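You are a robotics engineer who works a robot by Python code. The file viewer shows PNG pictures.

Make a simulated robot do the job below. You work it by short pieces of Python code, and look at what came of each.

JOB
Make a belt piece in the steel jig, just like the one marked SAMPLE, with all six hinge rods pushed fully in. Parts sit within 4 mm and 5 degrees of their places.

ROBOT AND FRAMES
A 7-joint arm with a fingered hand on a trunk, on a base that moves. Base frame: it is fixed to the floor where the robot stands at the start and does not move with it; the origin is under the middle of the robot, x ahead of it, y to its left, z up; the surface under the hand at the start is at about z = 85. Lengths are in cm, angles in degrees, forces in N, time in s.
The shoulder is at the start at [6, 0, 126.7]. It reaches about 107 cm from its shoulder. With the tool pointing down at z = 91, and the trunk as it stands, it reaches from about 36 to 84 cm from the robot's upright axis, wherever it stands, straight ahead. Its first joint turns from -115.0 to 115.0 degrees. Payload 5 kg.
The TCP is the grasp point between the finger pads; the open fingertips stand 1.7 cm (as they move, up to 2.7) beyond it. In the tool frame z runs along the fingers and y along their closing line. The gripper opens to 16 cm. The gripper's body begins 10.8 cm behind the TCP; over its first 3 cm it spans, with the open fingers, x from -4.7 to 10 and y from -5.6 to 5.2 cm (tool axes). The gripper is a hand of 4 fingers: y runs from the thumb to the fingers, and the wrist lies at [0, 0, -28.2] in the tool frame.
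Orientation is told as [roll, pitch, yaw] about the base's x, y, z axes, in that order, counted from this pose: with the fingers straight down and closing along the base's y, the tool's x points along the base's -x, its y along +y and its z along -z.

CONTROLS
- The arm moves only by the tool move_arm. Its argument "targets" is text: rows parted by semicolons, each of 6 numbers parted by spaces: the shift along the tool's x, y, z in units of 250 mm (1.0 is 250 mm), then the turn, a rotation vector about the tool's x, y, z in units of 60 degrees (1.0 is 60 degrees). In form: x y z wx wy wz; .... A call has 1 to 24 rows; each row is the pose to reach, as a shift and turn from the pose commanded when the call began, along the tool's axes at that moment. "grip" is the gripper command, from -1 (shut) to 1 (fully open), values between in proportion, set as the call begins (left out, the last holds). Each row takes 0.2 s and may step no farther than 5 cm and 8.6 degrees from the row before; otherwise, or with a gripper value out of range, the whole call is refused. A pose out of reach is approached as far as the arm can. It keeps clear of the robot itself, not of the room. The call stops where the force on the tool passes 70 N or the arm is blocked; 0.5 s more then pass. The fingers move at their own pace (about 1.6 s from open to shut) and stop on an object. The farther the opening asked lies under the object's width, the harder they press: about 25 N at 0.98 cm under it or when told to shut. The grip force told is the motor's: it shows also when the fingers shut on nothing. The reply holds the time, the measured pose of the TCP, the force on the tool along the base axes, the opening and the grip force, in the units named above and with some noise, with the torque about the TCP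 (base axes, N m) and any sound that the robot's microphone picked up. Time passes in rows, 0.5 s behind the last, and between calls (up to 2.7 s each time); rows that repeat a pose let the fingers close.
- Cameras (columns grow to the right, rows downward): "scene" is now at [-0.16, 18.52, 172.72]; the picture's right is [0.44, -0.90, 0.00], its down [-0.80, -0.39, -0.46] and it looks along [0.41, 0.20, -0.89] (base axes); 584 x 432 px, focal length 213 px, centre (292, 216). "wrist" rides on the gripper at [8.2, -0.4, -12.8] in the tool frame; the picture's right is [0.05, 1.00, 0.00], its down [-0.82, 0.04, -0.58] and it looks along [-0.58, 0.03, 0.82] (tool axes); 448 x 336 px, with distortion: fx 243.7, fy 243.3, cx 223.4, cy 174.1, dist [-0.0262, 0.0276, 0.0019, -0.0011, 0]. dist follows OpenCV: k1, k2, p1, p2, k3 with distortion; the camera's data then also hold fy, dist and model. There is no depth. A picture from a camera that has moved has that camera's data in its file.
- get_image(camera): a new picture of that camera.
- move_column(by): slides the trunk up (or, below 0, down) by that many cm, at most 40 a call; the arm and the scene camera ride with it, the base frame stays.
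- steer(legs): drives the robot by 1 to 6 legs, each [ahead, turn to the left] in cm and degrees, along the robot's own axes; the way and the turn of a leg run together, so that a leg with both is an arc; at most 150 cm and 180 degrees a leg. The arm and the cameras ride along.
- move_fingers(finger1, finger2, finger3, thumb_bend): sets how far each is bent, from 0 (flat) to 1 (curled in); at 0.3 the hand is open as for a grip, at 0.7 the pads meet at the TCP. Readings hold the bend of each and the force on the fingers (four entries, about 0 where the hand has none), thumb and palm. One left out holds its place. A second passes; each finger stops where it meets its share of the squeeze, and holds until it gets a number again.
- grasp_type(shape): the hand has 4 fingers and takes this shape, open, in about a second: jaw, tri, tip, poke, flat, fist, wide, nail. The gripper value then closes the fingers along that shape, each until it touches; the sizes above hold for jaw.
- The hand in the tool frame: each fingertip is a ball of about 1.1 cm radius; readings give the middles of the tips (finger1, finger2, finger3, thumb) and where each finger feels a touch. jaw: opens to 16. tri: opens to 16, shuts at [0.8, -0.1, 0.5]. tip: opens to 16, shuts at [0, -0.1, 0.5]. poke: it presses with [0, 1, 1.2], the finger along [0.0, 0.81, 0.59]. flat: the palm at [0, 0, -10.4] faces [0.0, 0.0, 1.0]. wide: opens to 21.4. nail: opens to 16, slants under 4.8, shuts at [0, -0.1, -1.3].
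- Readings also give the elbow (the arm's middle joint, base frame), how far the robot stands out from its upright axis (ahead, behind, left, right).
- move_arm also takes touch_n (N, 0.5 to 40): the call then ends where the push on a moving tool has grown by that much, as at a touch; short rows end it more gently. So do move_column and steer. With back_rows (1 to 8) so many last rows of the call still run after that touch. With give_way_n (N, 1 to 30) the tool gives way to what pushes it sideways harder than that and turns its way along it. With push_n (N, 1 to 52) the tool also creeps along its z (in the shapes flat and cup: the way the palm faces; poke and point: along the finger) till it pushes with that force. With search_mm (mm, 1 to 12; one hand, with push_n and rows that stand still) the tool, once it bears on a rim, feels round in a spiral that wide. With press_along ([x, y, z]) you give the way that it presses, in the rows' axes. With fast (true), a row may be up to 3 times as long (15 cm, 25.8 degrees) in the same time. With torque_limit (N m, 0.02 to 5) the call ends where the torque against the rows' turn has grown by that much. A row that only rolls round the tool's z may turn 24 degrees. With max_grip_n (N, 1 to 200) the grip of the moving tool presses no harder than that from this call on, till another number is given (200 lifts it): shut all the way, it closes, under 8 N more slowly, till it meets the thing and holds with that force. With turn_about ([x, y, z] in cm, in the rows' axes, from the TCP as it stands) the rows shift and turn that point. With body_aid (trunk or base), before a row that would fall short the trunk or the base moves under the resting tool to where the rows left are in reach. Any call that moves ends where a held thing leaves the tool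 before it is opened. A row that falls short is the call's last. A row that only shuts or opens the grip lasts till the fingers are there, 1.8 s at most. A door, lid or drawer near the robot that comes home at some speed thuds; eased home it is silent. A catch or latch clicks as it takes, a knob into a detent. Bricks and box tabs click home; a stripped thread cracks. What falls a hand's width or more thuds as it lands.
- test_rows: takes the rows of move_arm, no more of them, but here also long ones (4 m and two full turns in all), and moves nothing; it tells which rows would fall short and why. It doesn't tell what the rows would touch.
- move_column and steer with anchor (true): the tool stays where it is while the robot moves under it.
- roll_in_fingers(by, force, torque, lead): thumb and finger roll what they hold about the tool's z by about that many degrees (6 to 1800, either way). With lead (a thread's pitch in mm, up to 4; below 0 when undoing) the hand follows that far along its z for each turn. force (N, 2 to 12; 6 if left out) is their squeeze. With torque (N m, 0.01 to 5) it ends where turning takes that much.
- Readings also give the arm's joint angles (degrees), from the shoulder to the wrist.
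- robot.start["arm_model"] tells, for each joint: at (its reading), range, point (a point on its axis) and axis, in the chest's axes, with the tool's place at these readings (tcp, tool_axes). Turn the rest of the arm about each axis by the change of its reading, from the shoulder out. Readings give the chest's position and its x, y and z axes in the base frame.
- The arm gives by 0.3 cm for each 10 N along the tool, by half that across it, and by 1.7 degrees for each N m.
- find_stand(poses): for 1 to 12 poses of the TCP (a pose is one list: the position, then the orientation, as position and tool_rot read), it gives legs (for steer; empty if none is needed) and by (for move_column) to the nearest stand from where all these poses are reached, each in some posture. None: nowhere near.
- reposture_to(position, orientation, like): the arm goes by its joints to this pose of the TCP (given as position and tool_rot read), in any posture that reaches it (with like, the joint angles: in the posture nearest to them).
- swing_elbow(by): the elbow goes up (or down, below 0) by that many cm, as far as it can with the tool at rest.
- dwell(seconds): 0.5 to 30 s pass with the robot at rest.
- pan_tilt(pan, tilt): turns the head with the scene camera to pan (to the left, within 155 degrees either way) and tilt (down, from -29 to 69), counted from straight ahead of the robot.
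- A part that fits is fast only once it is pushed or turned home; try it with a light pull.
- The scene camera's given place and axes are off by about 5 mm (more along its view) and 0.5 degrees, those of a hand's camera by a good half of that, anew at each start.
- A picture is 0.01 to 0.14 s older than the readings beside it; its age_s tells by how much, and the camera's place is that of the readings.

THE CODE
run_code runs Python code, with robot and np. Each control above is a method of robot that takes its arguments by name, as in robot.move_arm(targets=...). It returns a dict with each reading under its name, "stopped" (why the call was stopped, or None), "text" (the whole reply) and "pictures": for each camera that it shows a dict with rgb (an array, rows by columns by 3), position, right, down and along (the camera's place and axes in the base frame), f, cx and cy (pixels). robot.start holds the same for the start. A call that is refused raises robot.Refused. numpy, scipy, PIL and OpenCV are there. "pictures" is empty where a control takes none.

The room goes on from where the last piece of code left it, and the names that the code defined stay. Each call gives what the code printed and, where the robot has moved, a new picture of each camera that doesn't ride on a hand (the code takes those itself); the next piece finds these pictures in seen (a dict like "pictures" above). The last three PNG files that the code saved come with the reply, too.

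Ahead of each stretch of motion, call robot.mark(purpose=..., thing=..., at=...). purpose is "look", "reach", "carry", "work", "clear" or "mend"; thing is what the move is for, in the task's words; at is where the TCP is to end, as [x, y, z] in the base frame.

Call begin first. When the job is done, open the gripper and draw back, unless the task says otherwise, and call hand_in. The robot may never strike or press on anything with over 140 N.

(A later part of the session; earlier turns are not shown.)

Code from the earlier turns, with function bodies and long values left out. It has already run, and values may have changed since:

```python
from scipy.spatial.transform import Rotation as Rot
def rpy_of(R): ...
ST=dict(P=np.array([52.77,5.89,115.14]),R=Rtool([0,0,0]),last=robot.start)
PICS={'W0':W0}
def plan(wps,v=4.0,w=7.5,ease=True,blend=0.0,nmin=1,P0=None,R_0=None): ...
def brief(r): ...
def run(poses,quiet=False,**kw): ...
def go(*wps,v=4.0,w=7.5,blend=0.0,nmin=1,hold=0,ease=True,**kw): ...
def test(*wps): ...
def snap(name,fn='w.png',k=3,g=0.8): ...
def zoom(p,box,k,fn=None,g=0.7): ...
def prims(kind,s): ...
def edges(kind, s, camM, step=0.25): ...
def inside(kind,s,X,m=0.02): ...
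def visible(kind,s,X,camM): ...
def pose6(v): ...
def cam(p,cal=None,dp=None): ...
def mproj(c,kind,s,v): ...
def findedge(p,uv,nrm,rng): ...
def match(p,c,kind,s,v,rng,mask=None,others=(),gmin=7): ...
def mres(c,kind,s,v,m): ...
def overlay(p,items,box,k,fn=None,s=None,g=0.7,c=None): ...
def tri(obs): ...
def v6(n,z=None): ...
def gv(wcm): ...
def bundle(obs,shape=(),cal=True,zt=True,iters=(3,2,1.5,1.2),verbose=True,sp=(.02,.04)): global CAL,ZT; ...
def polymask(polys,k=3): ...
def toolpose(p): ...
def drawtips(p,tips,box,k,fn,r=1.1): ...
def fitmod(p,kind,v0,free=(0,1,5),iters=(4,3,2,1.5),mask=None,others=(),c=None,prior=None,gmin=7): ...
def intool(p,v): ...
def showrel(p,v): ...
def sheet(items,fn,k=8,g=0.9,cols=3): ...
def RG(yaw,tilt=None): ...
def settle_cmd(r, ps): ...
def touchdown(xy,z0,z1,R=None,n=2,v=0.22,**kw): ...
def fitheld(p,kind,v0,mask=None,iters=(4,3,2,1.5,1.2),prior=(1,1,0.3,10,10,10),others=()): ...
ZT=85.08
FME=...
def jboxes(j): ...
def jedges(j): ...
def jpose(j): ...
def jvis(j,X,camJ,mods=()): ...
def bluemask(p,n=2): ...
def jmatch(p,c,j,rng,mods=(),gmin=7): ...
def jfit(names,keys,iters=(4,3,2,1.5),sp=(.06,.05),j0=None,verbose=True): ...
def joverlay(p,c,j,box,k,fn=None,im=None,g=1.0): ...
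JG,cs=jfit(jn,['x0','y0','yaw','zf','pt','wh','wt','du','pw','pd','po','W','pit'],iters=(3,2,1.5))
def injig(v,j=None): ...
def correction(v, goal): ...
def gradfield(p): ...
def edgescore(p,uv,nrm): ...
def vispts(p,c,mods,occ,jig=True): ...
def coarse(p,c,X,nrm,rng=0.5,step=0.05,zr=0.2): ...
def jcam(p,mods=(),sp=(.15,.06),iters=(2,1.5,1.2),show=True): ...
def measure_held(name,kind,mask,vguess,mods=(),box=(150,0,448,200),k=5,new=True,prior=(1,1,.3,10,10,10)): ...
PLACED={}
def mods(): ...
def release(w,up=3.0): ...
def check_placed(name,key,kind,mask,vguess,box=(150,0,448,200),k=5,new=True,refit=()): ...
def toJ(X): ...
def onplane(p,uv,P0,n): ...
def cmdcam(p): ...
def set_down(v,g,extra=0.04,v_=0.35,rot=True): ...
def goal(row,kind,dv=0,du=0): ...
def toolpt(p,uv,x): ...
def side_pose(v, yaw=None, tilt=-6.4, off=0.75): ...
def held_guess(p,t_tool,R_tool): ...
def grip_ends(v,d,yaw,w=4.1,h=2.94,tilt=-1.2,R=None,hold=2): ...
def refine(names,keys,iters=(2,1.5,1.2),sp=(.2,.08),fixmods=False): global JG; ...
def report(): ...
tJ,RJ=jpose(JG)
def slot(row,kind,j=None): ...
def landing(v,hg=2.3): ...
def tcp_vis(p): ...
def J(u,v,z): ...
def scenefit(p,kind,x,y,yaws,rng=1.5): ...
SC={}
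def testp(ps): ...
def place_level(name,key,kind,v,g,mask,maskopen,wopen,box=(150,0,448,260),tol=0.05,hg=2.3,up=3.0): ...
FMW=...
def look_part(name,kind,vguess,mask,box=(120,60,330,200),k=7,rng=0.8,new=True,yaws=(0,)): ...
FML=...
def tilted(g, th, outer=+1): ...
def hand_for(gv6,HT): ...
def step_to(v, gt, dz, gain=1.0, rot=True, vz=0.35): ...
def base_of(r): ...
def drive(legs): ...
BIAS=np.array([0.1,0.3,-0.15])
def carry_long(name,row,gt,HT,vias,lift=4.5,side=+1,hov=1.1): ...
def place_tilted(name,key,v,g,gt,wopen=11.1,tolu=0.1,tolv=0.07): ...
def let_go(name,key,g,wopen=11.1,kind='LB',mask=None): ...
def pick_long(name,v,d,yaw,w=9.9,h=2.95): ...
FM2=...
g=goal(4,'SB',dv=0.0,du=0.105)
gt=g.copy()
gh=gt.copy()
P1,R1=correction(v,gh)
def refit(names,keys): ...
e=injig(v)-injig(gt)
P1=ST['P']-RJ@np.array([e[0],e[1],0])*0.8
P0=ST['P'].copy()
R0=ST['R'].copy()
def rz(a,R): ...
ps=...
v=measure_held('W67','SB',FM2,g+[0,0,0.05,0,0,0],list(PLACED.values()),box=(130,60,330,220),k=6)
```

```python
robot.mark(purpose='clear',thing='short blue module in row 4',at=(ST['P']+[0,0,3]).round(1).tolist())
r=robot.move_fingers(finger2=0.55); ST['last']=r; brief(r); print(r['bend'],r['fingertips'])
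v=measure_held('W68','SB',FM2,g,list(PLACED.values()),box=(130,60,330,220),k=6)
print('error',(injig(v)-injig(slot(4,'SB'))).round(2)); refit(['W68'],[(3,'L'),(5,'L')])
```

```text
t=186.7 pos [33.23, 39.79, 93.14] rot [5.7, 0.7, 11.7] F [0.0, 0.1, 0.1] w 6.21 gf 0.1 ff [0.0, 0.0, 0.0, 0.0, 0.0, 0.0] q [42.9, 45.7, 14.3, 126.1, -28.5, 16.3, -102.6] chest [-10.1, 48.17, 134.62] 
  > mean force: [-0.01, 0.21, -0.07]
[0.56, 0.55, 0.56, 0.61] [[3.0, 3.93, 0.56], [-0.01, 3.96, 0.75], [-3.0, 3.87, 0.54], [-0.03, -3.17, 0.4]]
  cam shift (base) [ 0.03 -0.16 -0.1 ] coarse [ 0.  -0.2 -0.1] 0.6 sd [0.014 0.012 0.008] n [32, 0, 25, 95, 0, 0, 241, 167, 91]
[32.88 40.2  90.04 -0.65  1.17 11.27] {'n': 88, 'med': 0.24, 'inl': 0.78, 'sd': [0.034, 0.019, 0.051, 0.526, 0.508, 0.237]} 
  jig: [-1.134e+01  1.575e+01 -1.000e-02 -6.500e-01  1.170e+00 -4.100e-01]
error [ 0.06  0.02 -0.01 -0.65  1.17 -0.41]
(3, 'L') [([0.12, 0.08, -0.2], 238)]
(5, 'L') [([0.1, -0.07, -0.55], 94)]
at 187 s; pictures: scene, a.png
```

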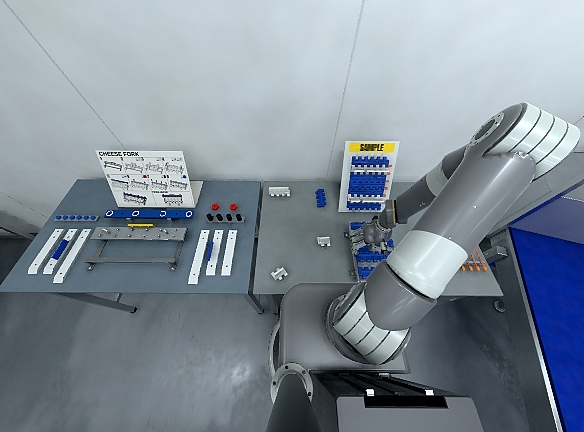

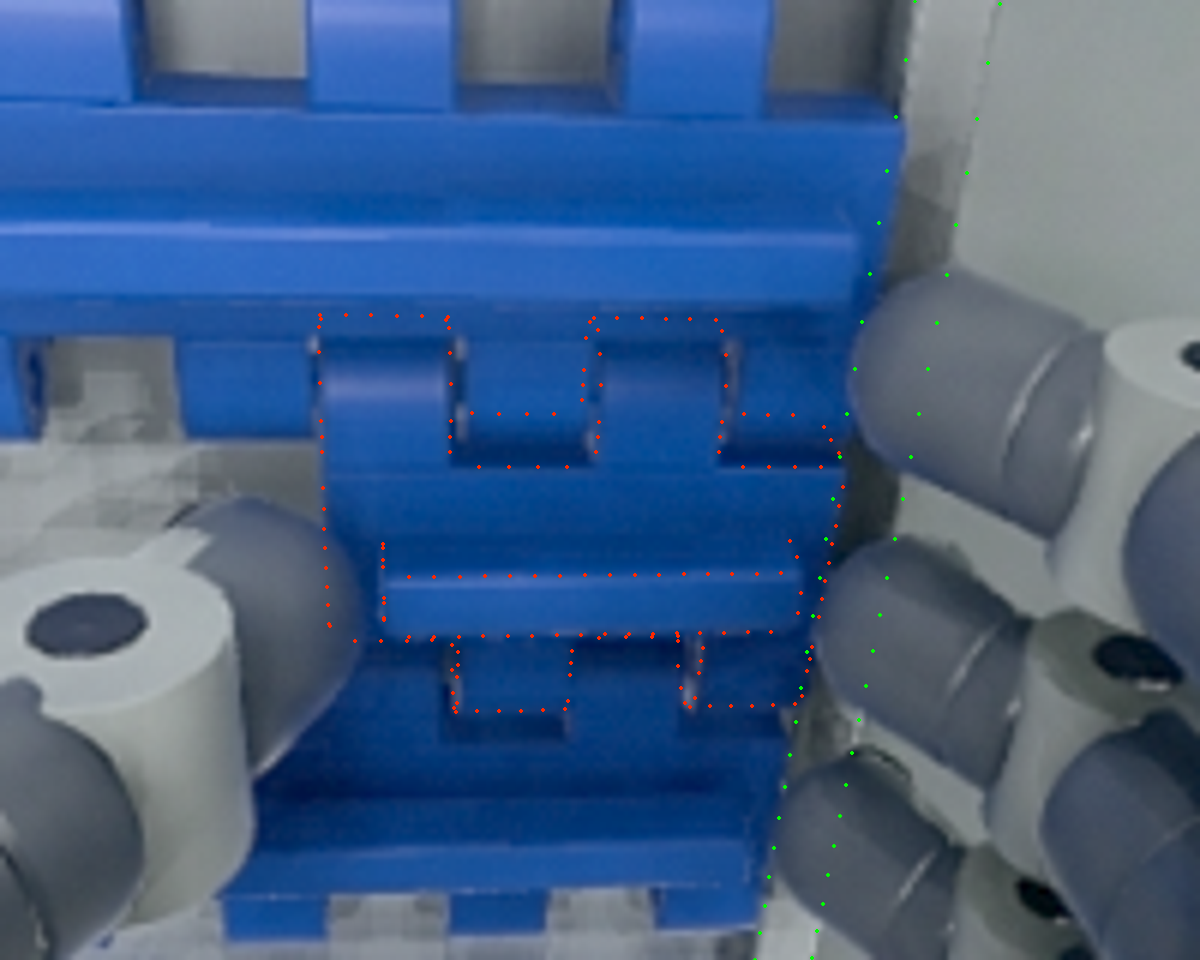

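```python
PLACED[(4,'S')]=('SB',np.r_[v[:2],JG['zf'],0,0,v[5]])
w,_=fitmod(PICS['W68'],'LB',PLACED[(5,'L')][1],free=(0,1,5),c=PICS['W68']['c'],iters=(2,1.5,1.2),others=[kv for kk,kv in PLACED.items() if kk!=(5,'L')],prior=(.3,.3,3)); PLACED[(5,'L')]=('LB',w)
report()
vg=SC['LB1w'].copy(); vg[5]-=180
P0=ST['P'].copy(); Rl=RG(vg[5],-0.7); Ph=np.r_[vg[:2],90.4]+[0.1,0.1,0]
print(toJ(P0),toJ(Ph))
wps=[(P0+[0,0,3.5],None),(J(-6,24,7.5),RG(-20,0)),(J(6,31.5,6.5),RG(-62,-0.7)),(Ph+RJ@np.array([-2.5,0,2.2]),Rl),(Ph,Rl)]
ps=[(P0+[0,0,0.15],ST['R'])]+plan(wps,v=3.6,w=7.8,blend=0.8); print(len(ps)); testp(ps[:24])
```

```text
(1, 'L') du 0.19 dv 0.11 yaw 0.07
  (1, 'S') du 0.16 dv 0.04 yaw -0.19
  (3, 'L') du 0.14 dv 0.09 yaw -0.20
  (3, 'S') du 0.05 dv -0.09 yaw 0.57
  (4, 'S') du 0.06 dv 0.02 yaw -0.41
  (5, 'L') du 0.10 dv -0.07 yaw -0.55
  (5, 'S') du 0.04 dv -0.08 yaw 0.16
  (7, 'L') du 0.10 dv 0.09 yaw 0.19
  (7, 'S') du 0.13 dv -0.01 yaw 0.22
[-11.04776696  15.37327192   2.89485849] [21.79857795 31.07986369  0.34842715]
17
every row is in reach
at 187 s; pictures: scene
```

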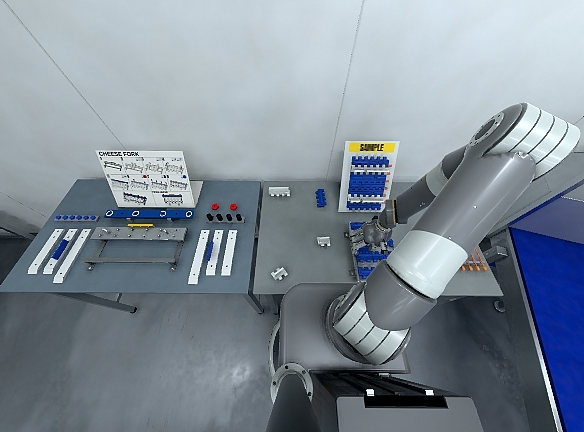

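```python
robot.mark(purpose='reach',thing='long blue module',at=(Ph-[0,0,2.4]).round(1).tolist())
r=run(ps,grip=gv(11.7))
v,d,info=look_part('W69','LB',vg,FMW,yaws=(-2,0,2))
```

```text
t=191.3 pos [62.27, 61.73, 90.43] rot [6.3, 0.3, -65.3] F [0.0, 0.8, -0.5] w 11.6 gf 0.0 ff [0.1, 0.0, 0.0, 0.0, 0.0, 0.0] q [-2.0, 66.3, -6.1, 75.2, 3.5, 38.5, -34.0] chest [-10.08, 48.2, 134.63] 
  > joints allow a turn about the tool's z of: [250.0, -170.0]
[ 62.    62.52  85.02   0.     0.   -74.41] {'n': 279, 'med': 0.2, 'inl': 0.97, 'sd': [0.005, 0.007, 0.014, 0.064]} rel [-0.26  0.67 -5.31]
at 191 s; pictures: scene, a.png
```

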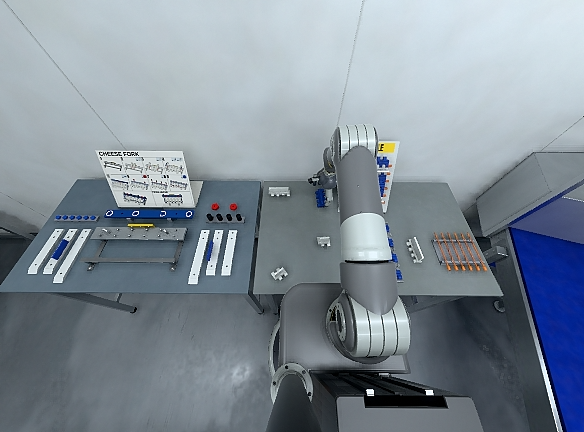

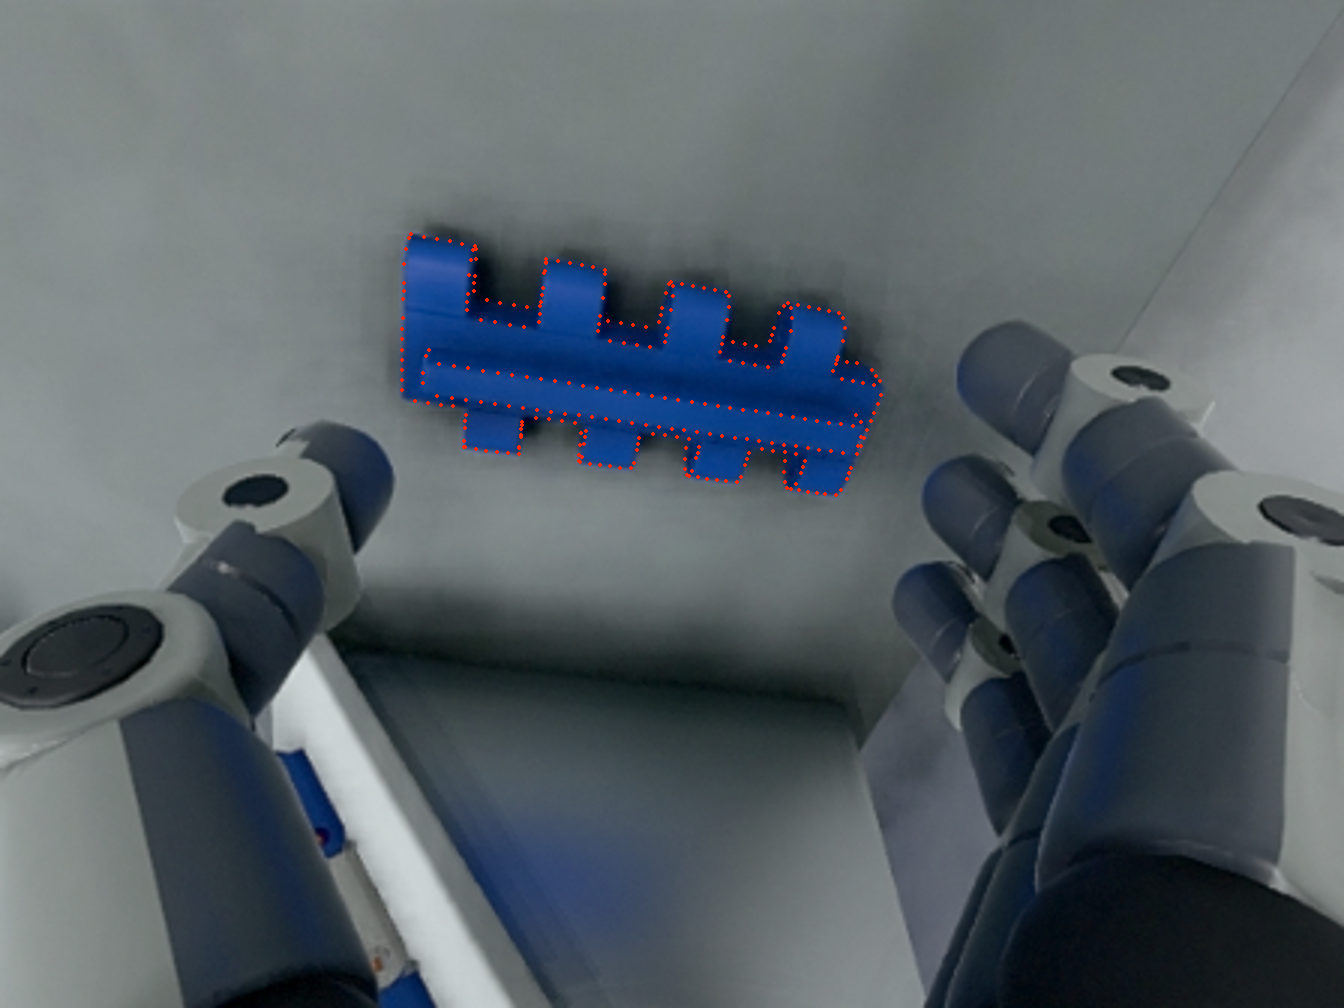

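```python
print(rpy_of(ST['R']),ST['P']); print(ST['last']['text'])
q=robot.get_image(camera='wrist'); print(q['text'])
for P,R in ps: print(P.round(1),rpy_of(R).round(1))
```

```text
[  0.54217148   1.92207933 -74.77670557] [62.227191   61.92944154 90.4       ]
time_s: 191.3
position: [62.27, 61.73, 90.43]
tool_rot: [6.3, 0.3, -65.3]
contact_force: [0.0, 0.8, -0.5]
torque: [0.02, 0.01, -0.02]
gripper_width: 11.6
grip_force: 0.0
shape: jaw
bend: [0.41, 0.41, 0.41, 0.42]
finger forces: [0.1, 0.0, 0.0, 0.0, 0.0, 0.0]
fingertips: [[3.02, 6.88, 0.72], [-0.04, 6.77, 0.7], [-2.98, 6.82, 0.68], [0.0, -7.05, 0.55]]
joint angles: [-2.0, 66.3, -6.1, 75.2, 3.5, 38.5, -34.0]
elbow: [32.17, 57.76, 146.74]
joints allow a turn about the tool's z of: [250.0, -170.0]
trunk travel left (down, up): [-95.5, 3.5]
robot x, y, heading: [-10.09, 48.18, 11.7]
stands out: [83.1, 30.2, 34.5, 34.5]
chest position: [-10.08, 48.2, 134.63]
chest axes: [[0.9793, 0.2026, -0.0003], [-0.2026, 0.9793, -0.0001], [0.0002, 0.0001, 1.0]]
head pan, tilt: [0.0, 58.1]
taken
[33.2 39.9 93.1] [-0.1  1.8  2.1]
[33.2 39.9 94.6] [-0.1  1.8  2.1]
[33.8 41.6 96.4] [-0.1  1.8 -1.4]
[34.8 44.6 97. ] [-0.1  1.8 -8.7]
[35.9 47.6 97.3] [ -0.1   1.8 -16.1]
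[37.3 50.1 97.4] [ -0.1   1.8 -23.4]
[39.1 51.9 97.3] [  0.    1.8 -30.8]
[40.9 53.6 97.1] [  0.2   1.8 -38.1]
[42.7 55.3 96.9] [  0.3   1.8 -45.5]
[44.5 57.  96.8] [  0.4   1.9 -52.8]
[46.5 58.6 96.5] [  0.5   1.9 -60.2]
[49.2 59.6 95.8] [  0.5   1.9 -64.3]
[52.3 60.1 94.8] [  0.5   1.9 -67.5]
[55.5 60.7 93.9] [  0.5   1.9 -70.6]
[58.7 61.2 92.8] [  0.5   1.9 -73.8]
[61.5 61.8 91.1] [  0.5   1.9 -74.8]
[62.2 61.9 90.4] [  0.5   1.9 -74.8]
at 191 s; pictures: none, as the robot has not moved
```

```python
R0=np.diag([-1.,1.,-1.]); print(rpy_of(ST['R']))
tg=ST['P']+d+[0,0,2.98]; Rg=RG(v[5],-0.7)
robot.mark(purpose='reach',thing='long blue module',at=tg.round(1).tolist())
r=go((tg+[0,0,1.3],Rg),(tg,Rg),v=0.9,w=6)
p=snap('W70',None); p['mask']=FMW
v1,d1,info=look_part('W70','LB',v,FMW,new=False,rng=0.4); showrel(p,v1)
```

```text
[  6.60922697   0.41986962 -65.36489032]
t=192.7 pos [62.04, 62.57, 88.1] rot [0.2, -0.3, -74.3] F [-0.6, 0.6, 0.7] w 11.6 gf 0.0 ff [0.0, 0.0, 0.1, 0.1, 0.0, 0.0] q [-5.8, 72.6, -10.9, 65.8, 2.1, 49.5, -25.7] chest [-10.1, 48.2, 134.63] 
  > joints allow a turn about the tool's z of: [230.0, -170.0]
[ 62.14  62.52  85.13   0.     0.   -74.43] {'n': 275, 'med': 0.21, 'inl': 0.91, 'sd': [0.004, 0.009, 0.013, 0.065]} rel [-0.01 -0.03 -3.04]
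in tool: pos [-0.009 -0.038  3.038] axis y_mod [-0.0022  1.      0.0069] z_mod [-0.0059  0.0068 -1.    ]
at 193 s; pictures: scene, a.png
```

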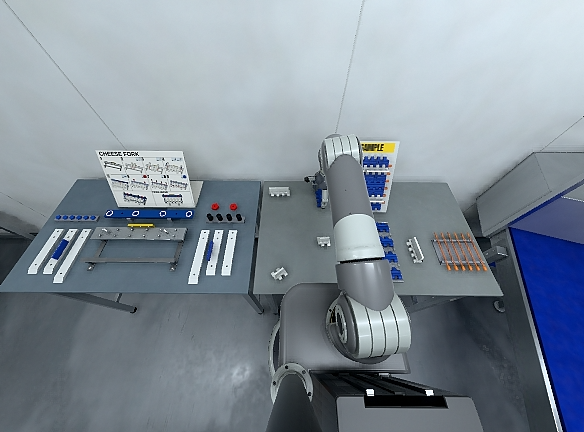

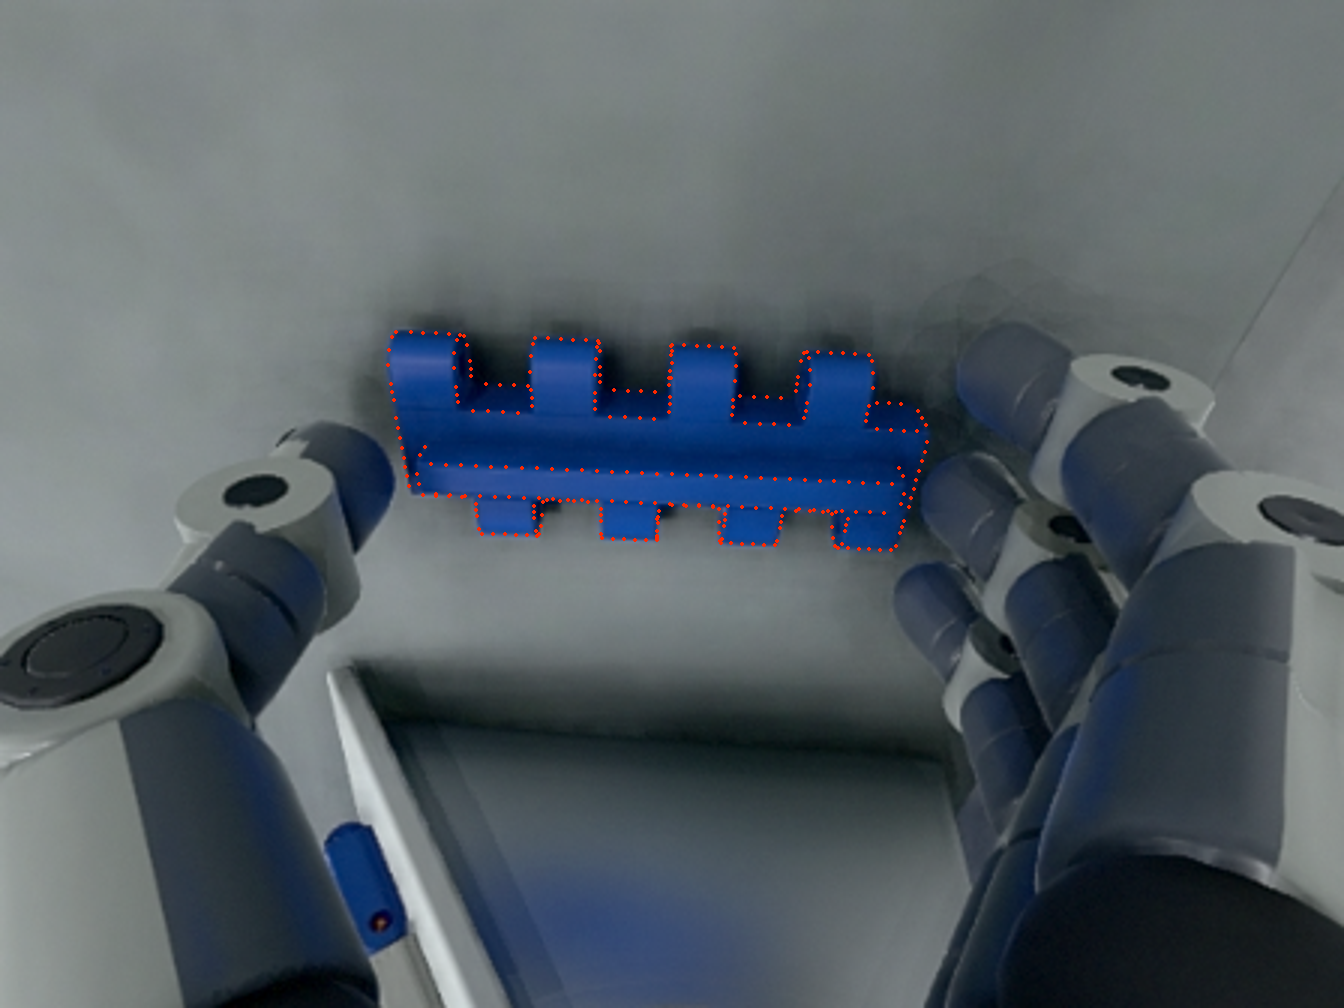

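```python
r=run([(ST['P'],ST['R'])]*2,grip=gv(9.9),max_grip_n=12)
p=snap('W71',None); p['mask']=FML
vh,info=fitmod(p,'LB',v1,free=range(6),prior=(1,1,.3,10,10,10)); print(vh.round(2),info); showrel(p,vh)
HT=intool(p,vh); ff=r['finger forces']; ok=(ff[1]>1.5 and ff[4]>1.5 and info['inl']>0.7)
g=goal(4,'LB',dv=-0.04,du=0.07); gt=tilted(g,5.5,-1); print(injig(gt).round(2))
if ok:
    hov=1.9
    Ph,Rh=hand_for(gt,HT); Ph=Ph+BIAS; P0=ST['P'].copy(); print(toJ(Ph),rpy_of(Rh))
    wps=[(P0+[0,0,3.5],None),(J(13,31.5,6.0),RG(-62,-0.7)),(J(-1,27,8.5),RG(-25,-2)),(Ph+RJ@np.array([0,5,6.0]),Rh),(Ph+[0,0,3.6],Rh),(Ph+[0,0,hov],Rh)]
    ps=plan(wps,v=2.8,w=7,blend=0.8); print(len(ps)); testp(ps[:24])
    robot.mark(purpose='carry',thing='long blue module to row 4 of the jig',at=Ph.round(1).tolist())
    r=run(ps)
    v=measure_held('W72','LB',FML,gt+[0,0,hov,0,0,0],list(PLACED.values()),box=(0,0,448,336),k=3); PICS['W72']['keys']=list(PLACED)
    print('error',(injig(v)-injig(gt)).round(2)); showrel(PICS['W72'],v); refit(['W72'],[(3,'L'),(5,'L'),(3,'S'),(5,'S'),(4,'S')])
```

```text
t=194.4 pos [62.05, 62.54, 88.1] rot [0.4, -0.2, -74.3] F [0.5, -0.7, 0.5] w 9.5 gf 2.4 ff [0.1, 4.3, 0.1, 0.0, 4.2, 0.0] q [-5.8, 72.6, -10.9, 65.8, 2.1, 49.5, -25.7] chest [-10.1, 48.19, 134.63] 
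  > mean force: [-0.06, -0.22, 0.03]
  > touch: [-, [-0.07, 5.51, 0.6], -, [0.11, -5.19, 0.61]]
  > joints allow a turn about the tool's z of: [230.0, -170.0]
[ 62.32  62.59  85.18   0.33  -0.2  -74.35] {'n': 241, 'med': 0.22, 'inl': 0.87, 'sd': [0.005, 0.011, 0.016, 0.196, 0.212, 0.106]}
in tool: pos [0.027 0.145 2.99 ] axis y_mod [-9.0e-04  1.0e+00  1.2e-03] z_mod [-0.0024  0.0012 -1.    ]
[-11.33   6.66   0.57   5.5    0.    -0.  ]
[-11.1510467    6.5022287    3.38259929] [ 5.56726261 -0.14292504 11.72189012]
21
every row is in reach
t=199.6 pos [34.76, 31.07, 95.53] rot [5.4, 0.2, 11.6] F [0.5, 0.1, -0.1] w 9.85 gf 0.7 ff [0.0, 2.0, 0.0, 0.0, 1.9, 0.0] q [52.7, 44.5, 14.9, 119.5, -24.1, 25.1, -121.0] chest [-10.08, 48.1, 134.64] 
  > touch: [-, [0.0, 5.38, 0.54], -, [-0.02, -5.44, 0.51]]
  > joints allow a turn about the tool's z of: [360.0, -80.0]
  cam shift (base) [-0.03 -0.04  0.09] coarse [-0.05 -0.05  0.1 ] 0.59 sd [0.015 0.013 0.007] n [112, 137, 71, 144, 0, 26, 247, 161, 67, 8]
[34.72 31.26 92.64  5.34  0.19 11.32] {'n': 251, 'med': 0.28, 'inl': 0.86, 'sd': [0.01, 0.005, 0.016, 0.217, 0.229, 0.119]} 
  jig: [-11.34   6.62   2.59   5.34   0.19  -0.36]
error [-0.01 -0.05  2.02 -0.16  0.19 -0.36]
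in tool: pos [ 0.075 -0.069  2.941] axis y_mod [-2.7e-03  1.0e+00 -7.0e-04] z_mod [-1.5e-03 -7.0e-04 -1.0e+00]
(3, 'L') [([0.12, 0.08, -0.25], 249)]
(5, 'L') [([0.08, -0.1, -0.25], 63)]
(3, 'S') [([0.06, -0.07, 0.8], 148)]
(5, 'S') [([0.04, -0.07, -0.06], 71)]
(4, 'S') [([0.2, -0.03, -2.38], 9)]
at 200 s; pictures: scene, a.png
```

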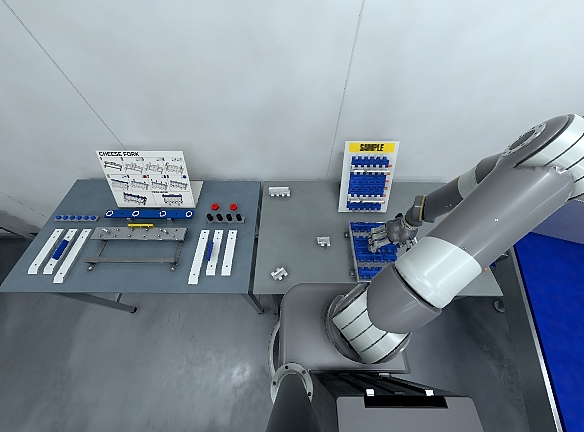

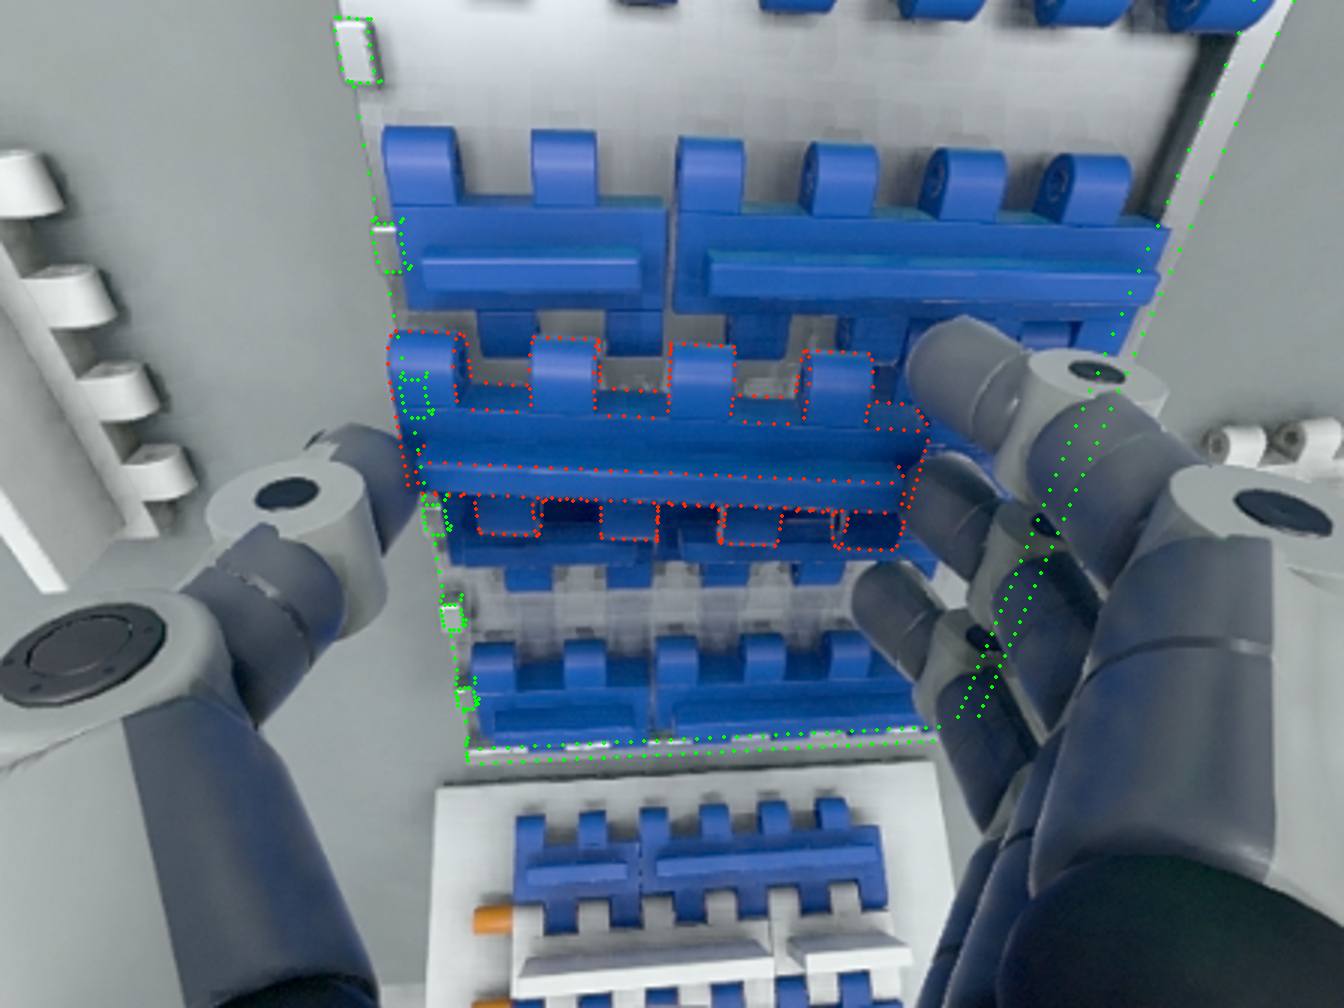

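```python
e=injig(v)-injig(gt); P0=ST['P'].copy(); Rn=rz(0.25,ST['R']); dd=RJ@np.array([0,0.035,0])
r=run([(P0+dd-[0,0,z],Rn) for z in (0.2,0.55,0.9,1.15,1.3)])
v=measure_held('W73','LB',FML,gt+[0,0,0.7,0,0,0],list(PLACED.values()),box=(100,60,340,220),k=5); PICS['W73']['keys']=list(PLACED)
print('error',(injig(v)-injig(gt)).round(2)); showrel(PICS['W73'],v); refit(['W73'],[(3,'L'),(5,'L'),(3,'S'),(5,'S')])
```

```text
t=200.9 pos [34.94, 31.17, 94.33] rot [5.4, 0.3, 12.0] F [0.5, 0.0, -1.3] w 9.85 gf 0.8 ff [0.0, 2.0, 0.1, 0.0, 1.9, 0.0] q [52.1, 46.3, 14.3, 118.8, -24.5, 23.8, -120.5] chest [-10.07, 48.1, 134.64] 
  > touch: [-, [0.01, 5.43, 0.65], -, [-0.05, -5.39, 0.54]]
  > joints allow a turn about the tool's z of: [360.0, -80.0]
  cam shift (base) [-0.04 -0.06  0.04] coarse [-0.05 -0.1  -0.  ] 0.6 sd [0.014 0.012 0.006] n [111, 127, 90, 138, 0, 27, 229, 168, 65, 4]
[34.76 31.3  91.3   5.16  0.2  11.65] {'n': 249, 'med': 0.27, 'inl': 0.87, 'sd': [0.01, 0.005, 0.016, 0.203, 0.216, 0.111]} 
  jig: [-11.3    6.64   1.25   5.16   0.2   -0.04]
error [ 0.03 -0.02  0.68 -0.34  0.2  -0.04]
in tool: pos [ 0.085 -0.124  3.004] axis y_mod [-0.0058  1.      0.0051] z_mod [-0.001   0.0051 -1.    ]
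(3, 'L') [([0.11, 0.08, -0.35], 231)]
(5, 'L') [([0.11, -0.09, -0.58], 70)]
(3, 'S') [([0.08, -0.07, 0.89], 132)]
(5, 'S') [([0.03, -0.08, 0.1], 91)]
at 201 s; pictures: scene, a.png
```

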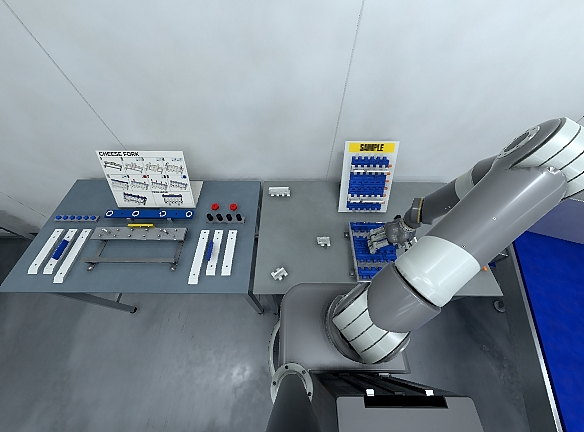

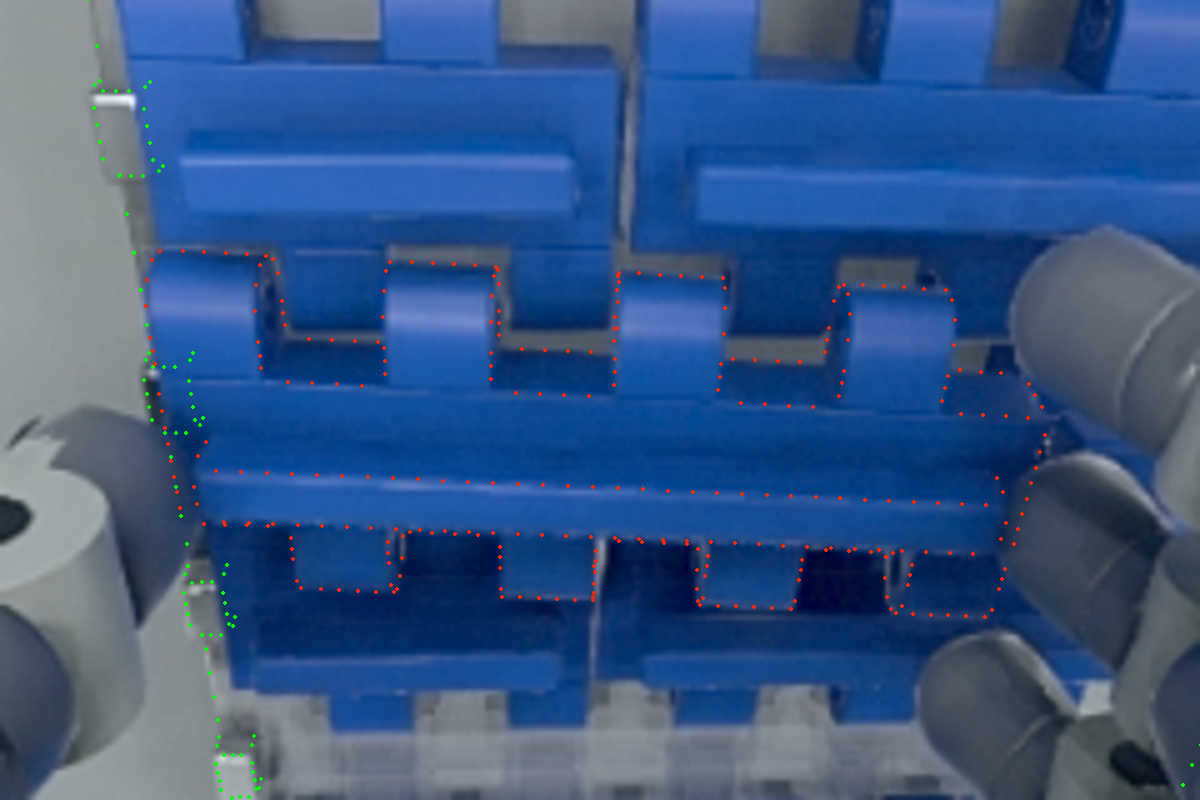

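```python
P0=ST['P'].copy(); dd=RJ@np.array([-0.02,0.14,0])
r=run([(P0+dd*0.8-[0,0,0.02],ST['R']),(P0+dd-[0,0,0.08],ST['R']),(P0+dd-[0,0,0.35],ST['R']),(P0+dd-[0,0,0.6],ST['R'])])
g=goal(4,'LB',dv=0.09,du=0.07); gt=tilted(g,5.2,-1)
v=measure_held('W74','LB',FML,gt+[0,0,0.1,0,0,0],list(PLACED.values()),box=(100,60,340,220),k=5); PICS['W74']['keys']=list(PLACED)
print('error',(injig(v)-injig(gt)).round(2)); showrel(PICS['W74'],v); refit(['W74'],[(3,'L'),(5,'L'),(3,'S'),(5,'S')])
```

```text
t=202.0 pos [34.85, 31.21, 93.89] rot [5.4, 0.3, 12.0] F [-0.2, -0.1, 0.2] w 9.85 gf 0.2 ff [0.0, 2.0, 0.6, 0.1, 1.8, 0.1] q [51.7, 47.0, 14.0, 118.7, -24.5, 23.0, -120.0] chest [-10.08, 48.1, 134.64] 
  > touch: [-, [-0.01, 5.43, 0.65], [-3.61, 5.95, 1.82], [-0.02, -5.45, 0.54]]
  > joints allow a turn about the tool's z of: [360.0, -80.0]
  cam shift (base) [-0.04 -0.06 -0.01] coarse [-0.05 -0.05 -0.1 ] 0.59 sd [0.013 0.011 0.006] n [107, 130, 93, 134, 0, 32, 216, 177, 72, 0]
[34.7  31.44 90.75  5.75  0.66 12.06] {'n': 227, 'med': 0.3, 'inl': 0.8, 'sd': [0.013, 0.006, 0.018, 0.23, 0.284, 0.137]} 
  jig: [-11.33   6.8    0.7    5.75   0.66   0.37]
error [-0.    0.    0.16  0.55  0.66  0.37]
in tool: pos [ 0.111 -0.108  3.078] axis y_mod [-6.0e-04  1.0e+00 -5.8e-03] z_mod [-0.0103 -0.0058 -0.9999]
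(3, 'L') [([0.11, 0.07, -0.28], 228)]
(5, 'L') [([0.11, -0.08, -0.59], 71)]
(3, 'S') [([0.06, -0.08, 0.64], 132)]
(5, 'S') [([0.03, -0.07, 0.11], 94)]
at 202 s; pictures: scene, a.png
```

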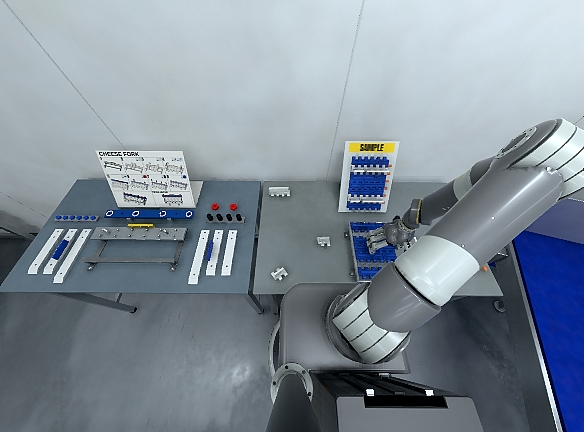

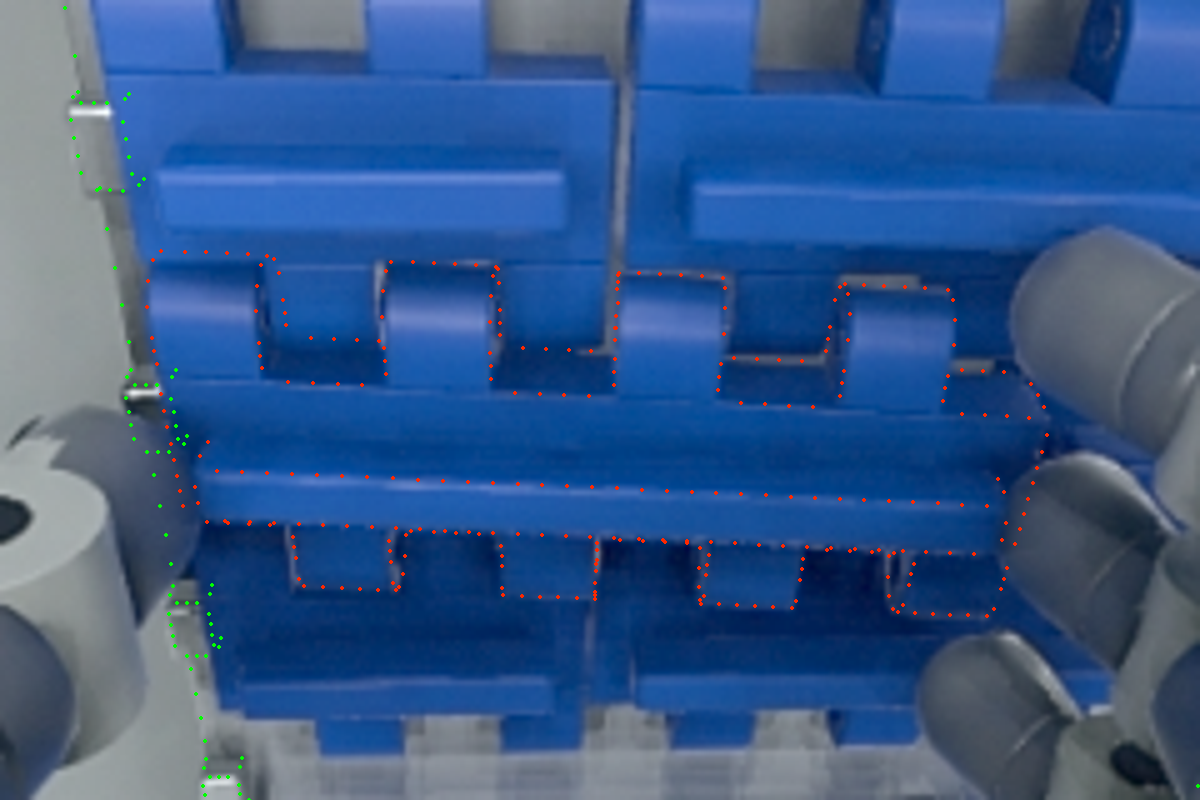

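```python
r=run([(ST['P']+RJ@np.array([0,-0.05,-0.02]),ST['R'])],quiet=True)
v=measure_held('W75','LB',FML,gt+[0,0,0.1,0,0,0],list(PLACED.values()),box=(100,60,340,220),k=5); print((injig(v)-injig(slot(4,'LB'))).round(2))
robot.mark(purpose='clear',thing='long blue module in row 4',at=(ST['P']+[0,0,3]).round(1).tolist())
r=robot.move_fingers(finger1=0.39,finger2=0.39,finger3=0.39); ST['last']=r; brief(r)
v=measure_held('W76','LB',FML|FMW,goal(4,'LB',0.05,0.07),list(PLACED.values()),box=(100,60,340,220),k=5); print((injig(v)-injig(slot(4,'LB'))).round(2)); refit(['W76'],[(3,'L'),(5,'L'),(3,'S'),(5,'S')])
```

```text
cam shift (base) [ 0.11 -0.08 -0.04] coarse [ 0.1 -0.1 -0.1] 0.59 sd [0.013 0.011 0.006] n [109, 133, 94, 140, 0, 31, 223, 170, 75, 0]
[34.72 31.35 90.74  5.82  0.55 11.83] {'n': 226, 'med': 0.28, 'inl': 0.85, 'sd': [0.013, 0.006, 0.018, 0.216, 0.288, 0.125]} 
  jig: [-11.33   6.7    0.69   5.82   0.55   0.14]
[ 0.07 -0.03  0.69  5.82  0.55  0.14]
t=203.8 pos [34.88, 31.12, 93.8] rot [5.4, 0.3, 12.0] F [-0.1, 0.6, -0.6] w 12.31 gf 0.1 ff [0.1, 0.1, 0.1, 0.1, 0.1, 0.0] q [51.7, 47.1, 13.9, 118.7, -24.5, 23.0, -120.0] chest [-10.08, 48.1, 134.64] 
  > mean force: [-0.08, -0.13, 0.0]
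  cam shift (base) [ 0.11 -0.08 -0.05] coarse [ 0.1 -0.1 -0.1] 0.57 sd [0.013 0.011 0.006] n [112, 125, 107, 136, 0, 33, 206, 173, 88, 5]
[34.73 31.42 90.08 -0.17 -0.11 11.39] {'n': 198, 'med': 0.21, 'inl': 0.76, 'sd': [0.017, 0.008, 0.023, 0.253, 0.33, 0.148]} 
  jig: [-11.31   6.77   0.03  -0.17  -0.11  -0.3 ]
[ 0.09  0.04  0.03 -0.17 -0.11 -0.3 ]
(3, 'L') [([0.11, 0.06, -0.37], 225)]
(5, 'L') [([0.1, -0.08, -0.52], 89)]
(3, 'S') [([0.05, -0.07, 0.7], 137)]
(5, 'S') [([0.04, -0.06, -0.13], 106)]
at 204 s; pictures: scene, a.png
```

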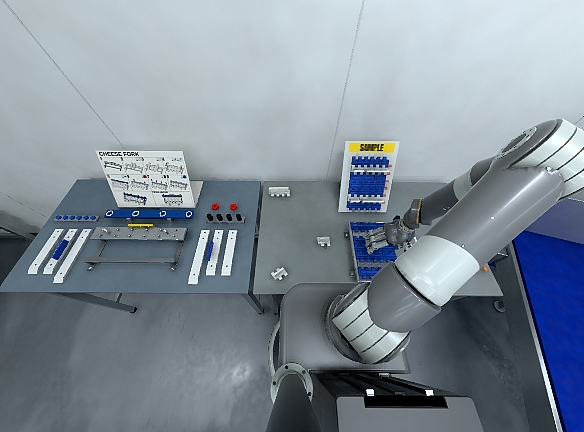

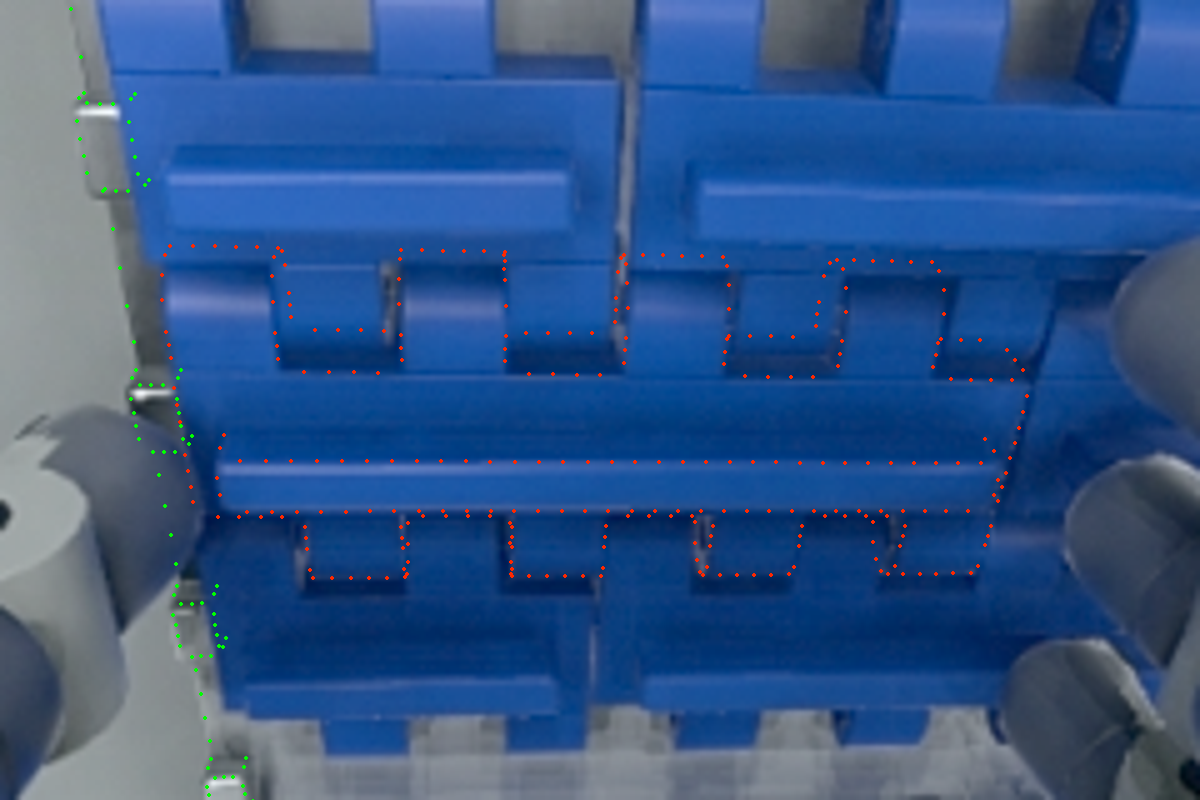

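```python
PLACED[(4,'L')]=('LB',np.r_[v[:2],JG['zf'],0,0,v[5]])
vg=np.array([35.6,57.4,ZT,0,0,18.6]); Ph=np.r_[vg[:2],ZT+7.5]+[0.1,0.15,0]; Rl=RG(vg[5],-1.2); P0=ST['P'].copy()
wps=[(P0+[0,0,2.6],None),(P0+RJ@np.array([1.5,6,4.2]),RG(13,-2)),(Ph+[0,-3,3.0],Rl),(Ph,Rl)]
ps=plan(wps,v=3.4,w=7,blend=0.8); print(len(ps)); testp(ps)
robot.mark(purpose='reach',thing='short white module',at=(Ph-[0,0,2.8]).round(1).tolist())
r=run(ps)
v,d,info=look_part('W77','SW',vg,FMW|FML,yaws=(-4,0,4),rng=1.0)
```

```text
11
every row is in reach
t=206.4 pos [35.78, 57.35, 92.89] rot [1.0, 0.2, 18.5] F [-0.2, -1.6, 1.1] w 12.56 gf 0.0 ff [0.1, 0.0, 0.0, 0.1, 0.0, 0.0] q [6.6, 45.5, 6.1, 124.7, -21.1, 12.4, -84.6] chest [-10.08, 48.1, 134.64] 
  > joints allow a turn about the tool's z of: [350.0, -120.0]
[35.46 57.57 85.15  0.    0.   17.57] {'n': 130, 'med': 0.2, 'inl': 0.93, 'sd': [0.014, 0.008, 0.031, 0.166]} rel [-0.29  0.03 -7.78]
at 206 s; pictures: scene, a.png
```

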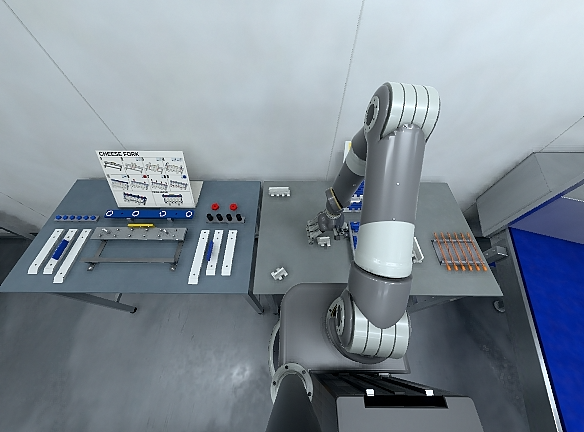

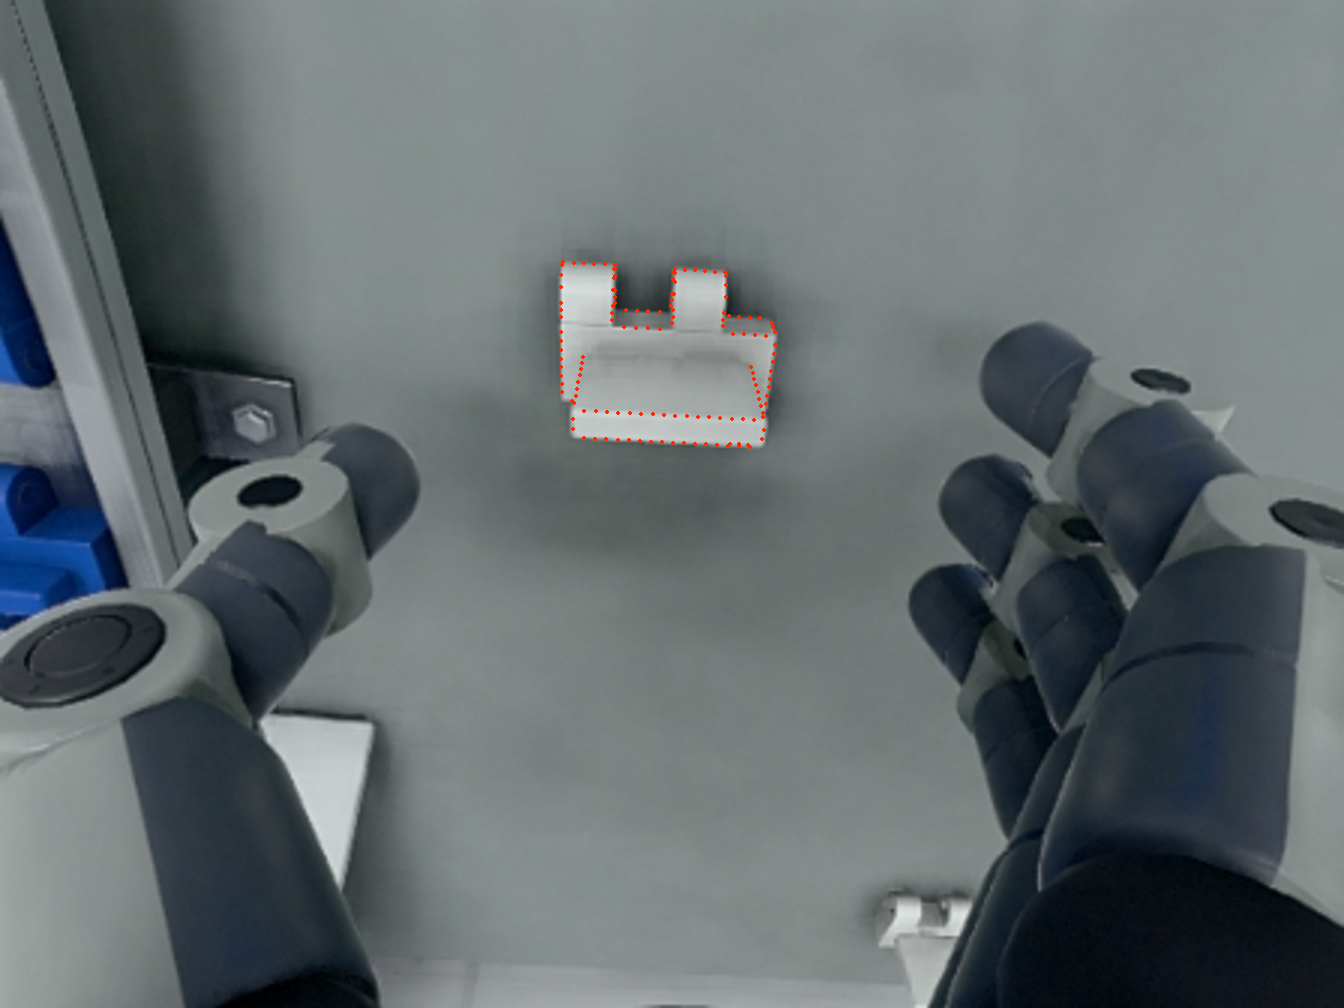

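```python
tg=ST['P']+d+[0,0,4.6]; Rg=RG(v[5],-2.2); tg=tg-Rg[:,1]*(4.6*np.sin(np.radians(2.2)))*0
robot.mark(purpose='reach',thing='short white module',at=tg.round(1).tolist())
r=go((tg+[0,0,1.6],Rg),(tg,Rg),v=0.9,w=6,grip=gv(5.9))
v1,d1,info=look_part('W78','SW',v,FME,rng=0.4); p=PICS['W78']; showrel(p,v1)
t_,R_=intool(p,v1); print('flight at grip height, tool frame',(t_+R_@[0,0,4.1]).round(2))
```

```text
t=207.9 pos [35.37, 57.35, 89.64] rot [2.1, 0.1, 17.7] F [0.3, -0.7, 0.1] w 6.44 gf 0.1 ff [0.0, 0.0, 0.1, 0.0, 0.1, 0.0] q [6.6, 50.2, 5.4, 123.5, -20.4, 8.4, -83.0] chest [-10.08, 48.12, 134.64] 
  > joints allow a turn about the tool's z of: [350.0, -130.0]
[35.46 57.65 85.13  0.    0.   17.65] {'n': 131, 'med': 0.2, 'inl': 0.92, 'sd': [0.013, 0.007, 0.022, 0.154]} rel [ 0.14 -0.01 -4.57]
in tool: pos [-0.134 -0.212  4.569] axis y_mod [-2.000e-04  9.994e-01  3.440e-02] z_mod [ 8.000e-04  3.440e-02 -9.994e-01]
flight at grip height, tool frame [-0.13 -0.07  0.47]
at 208 s; pictures: scene, a.png
```

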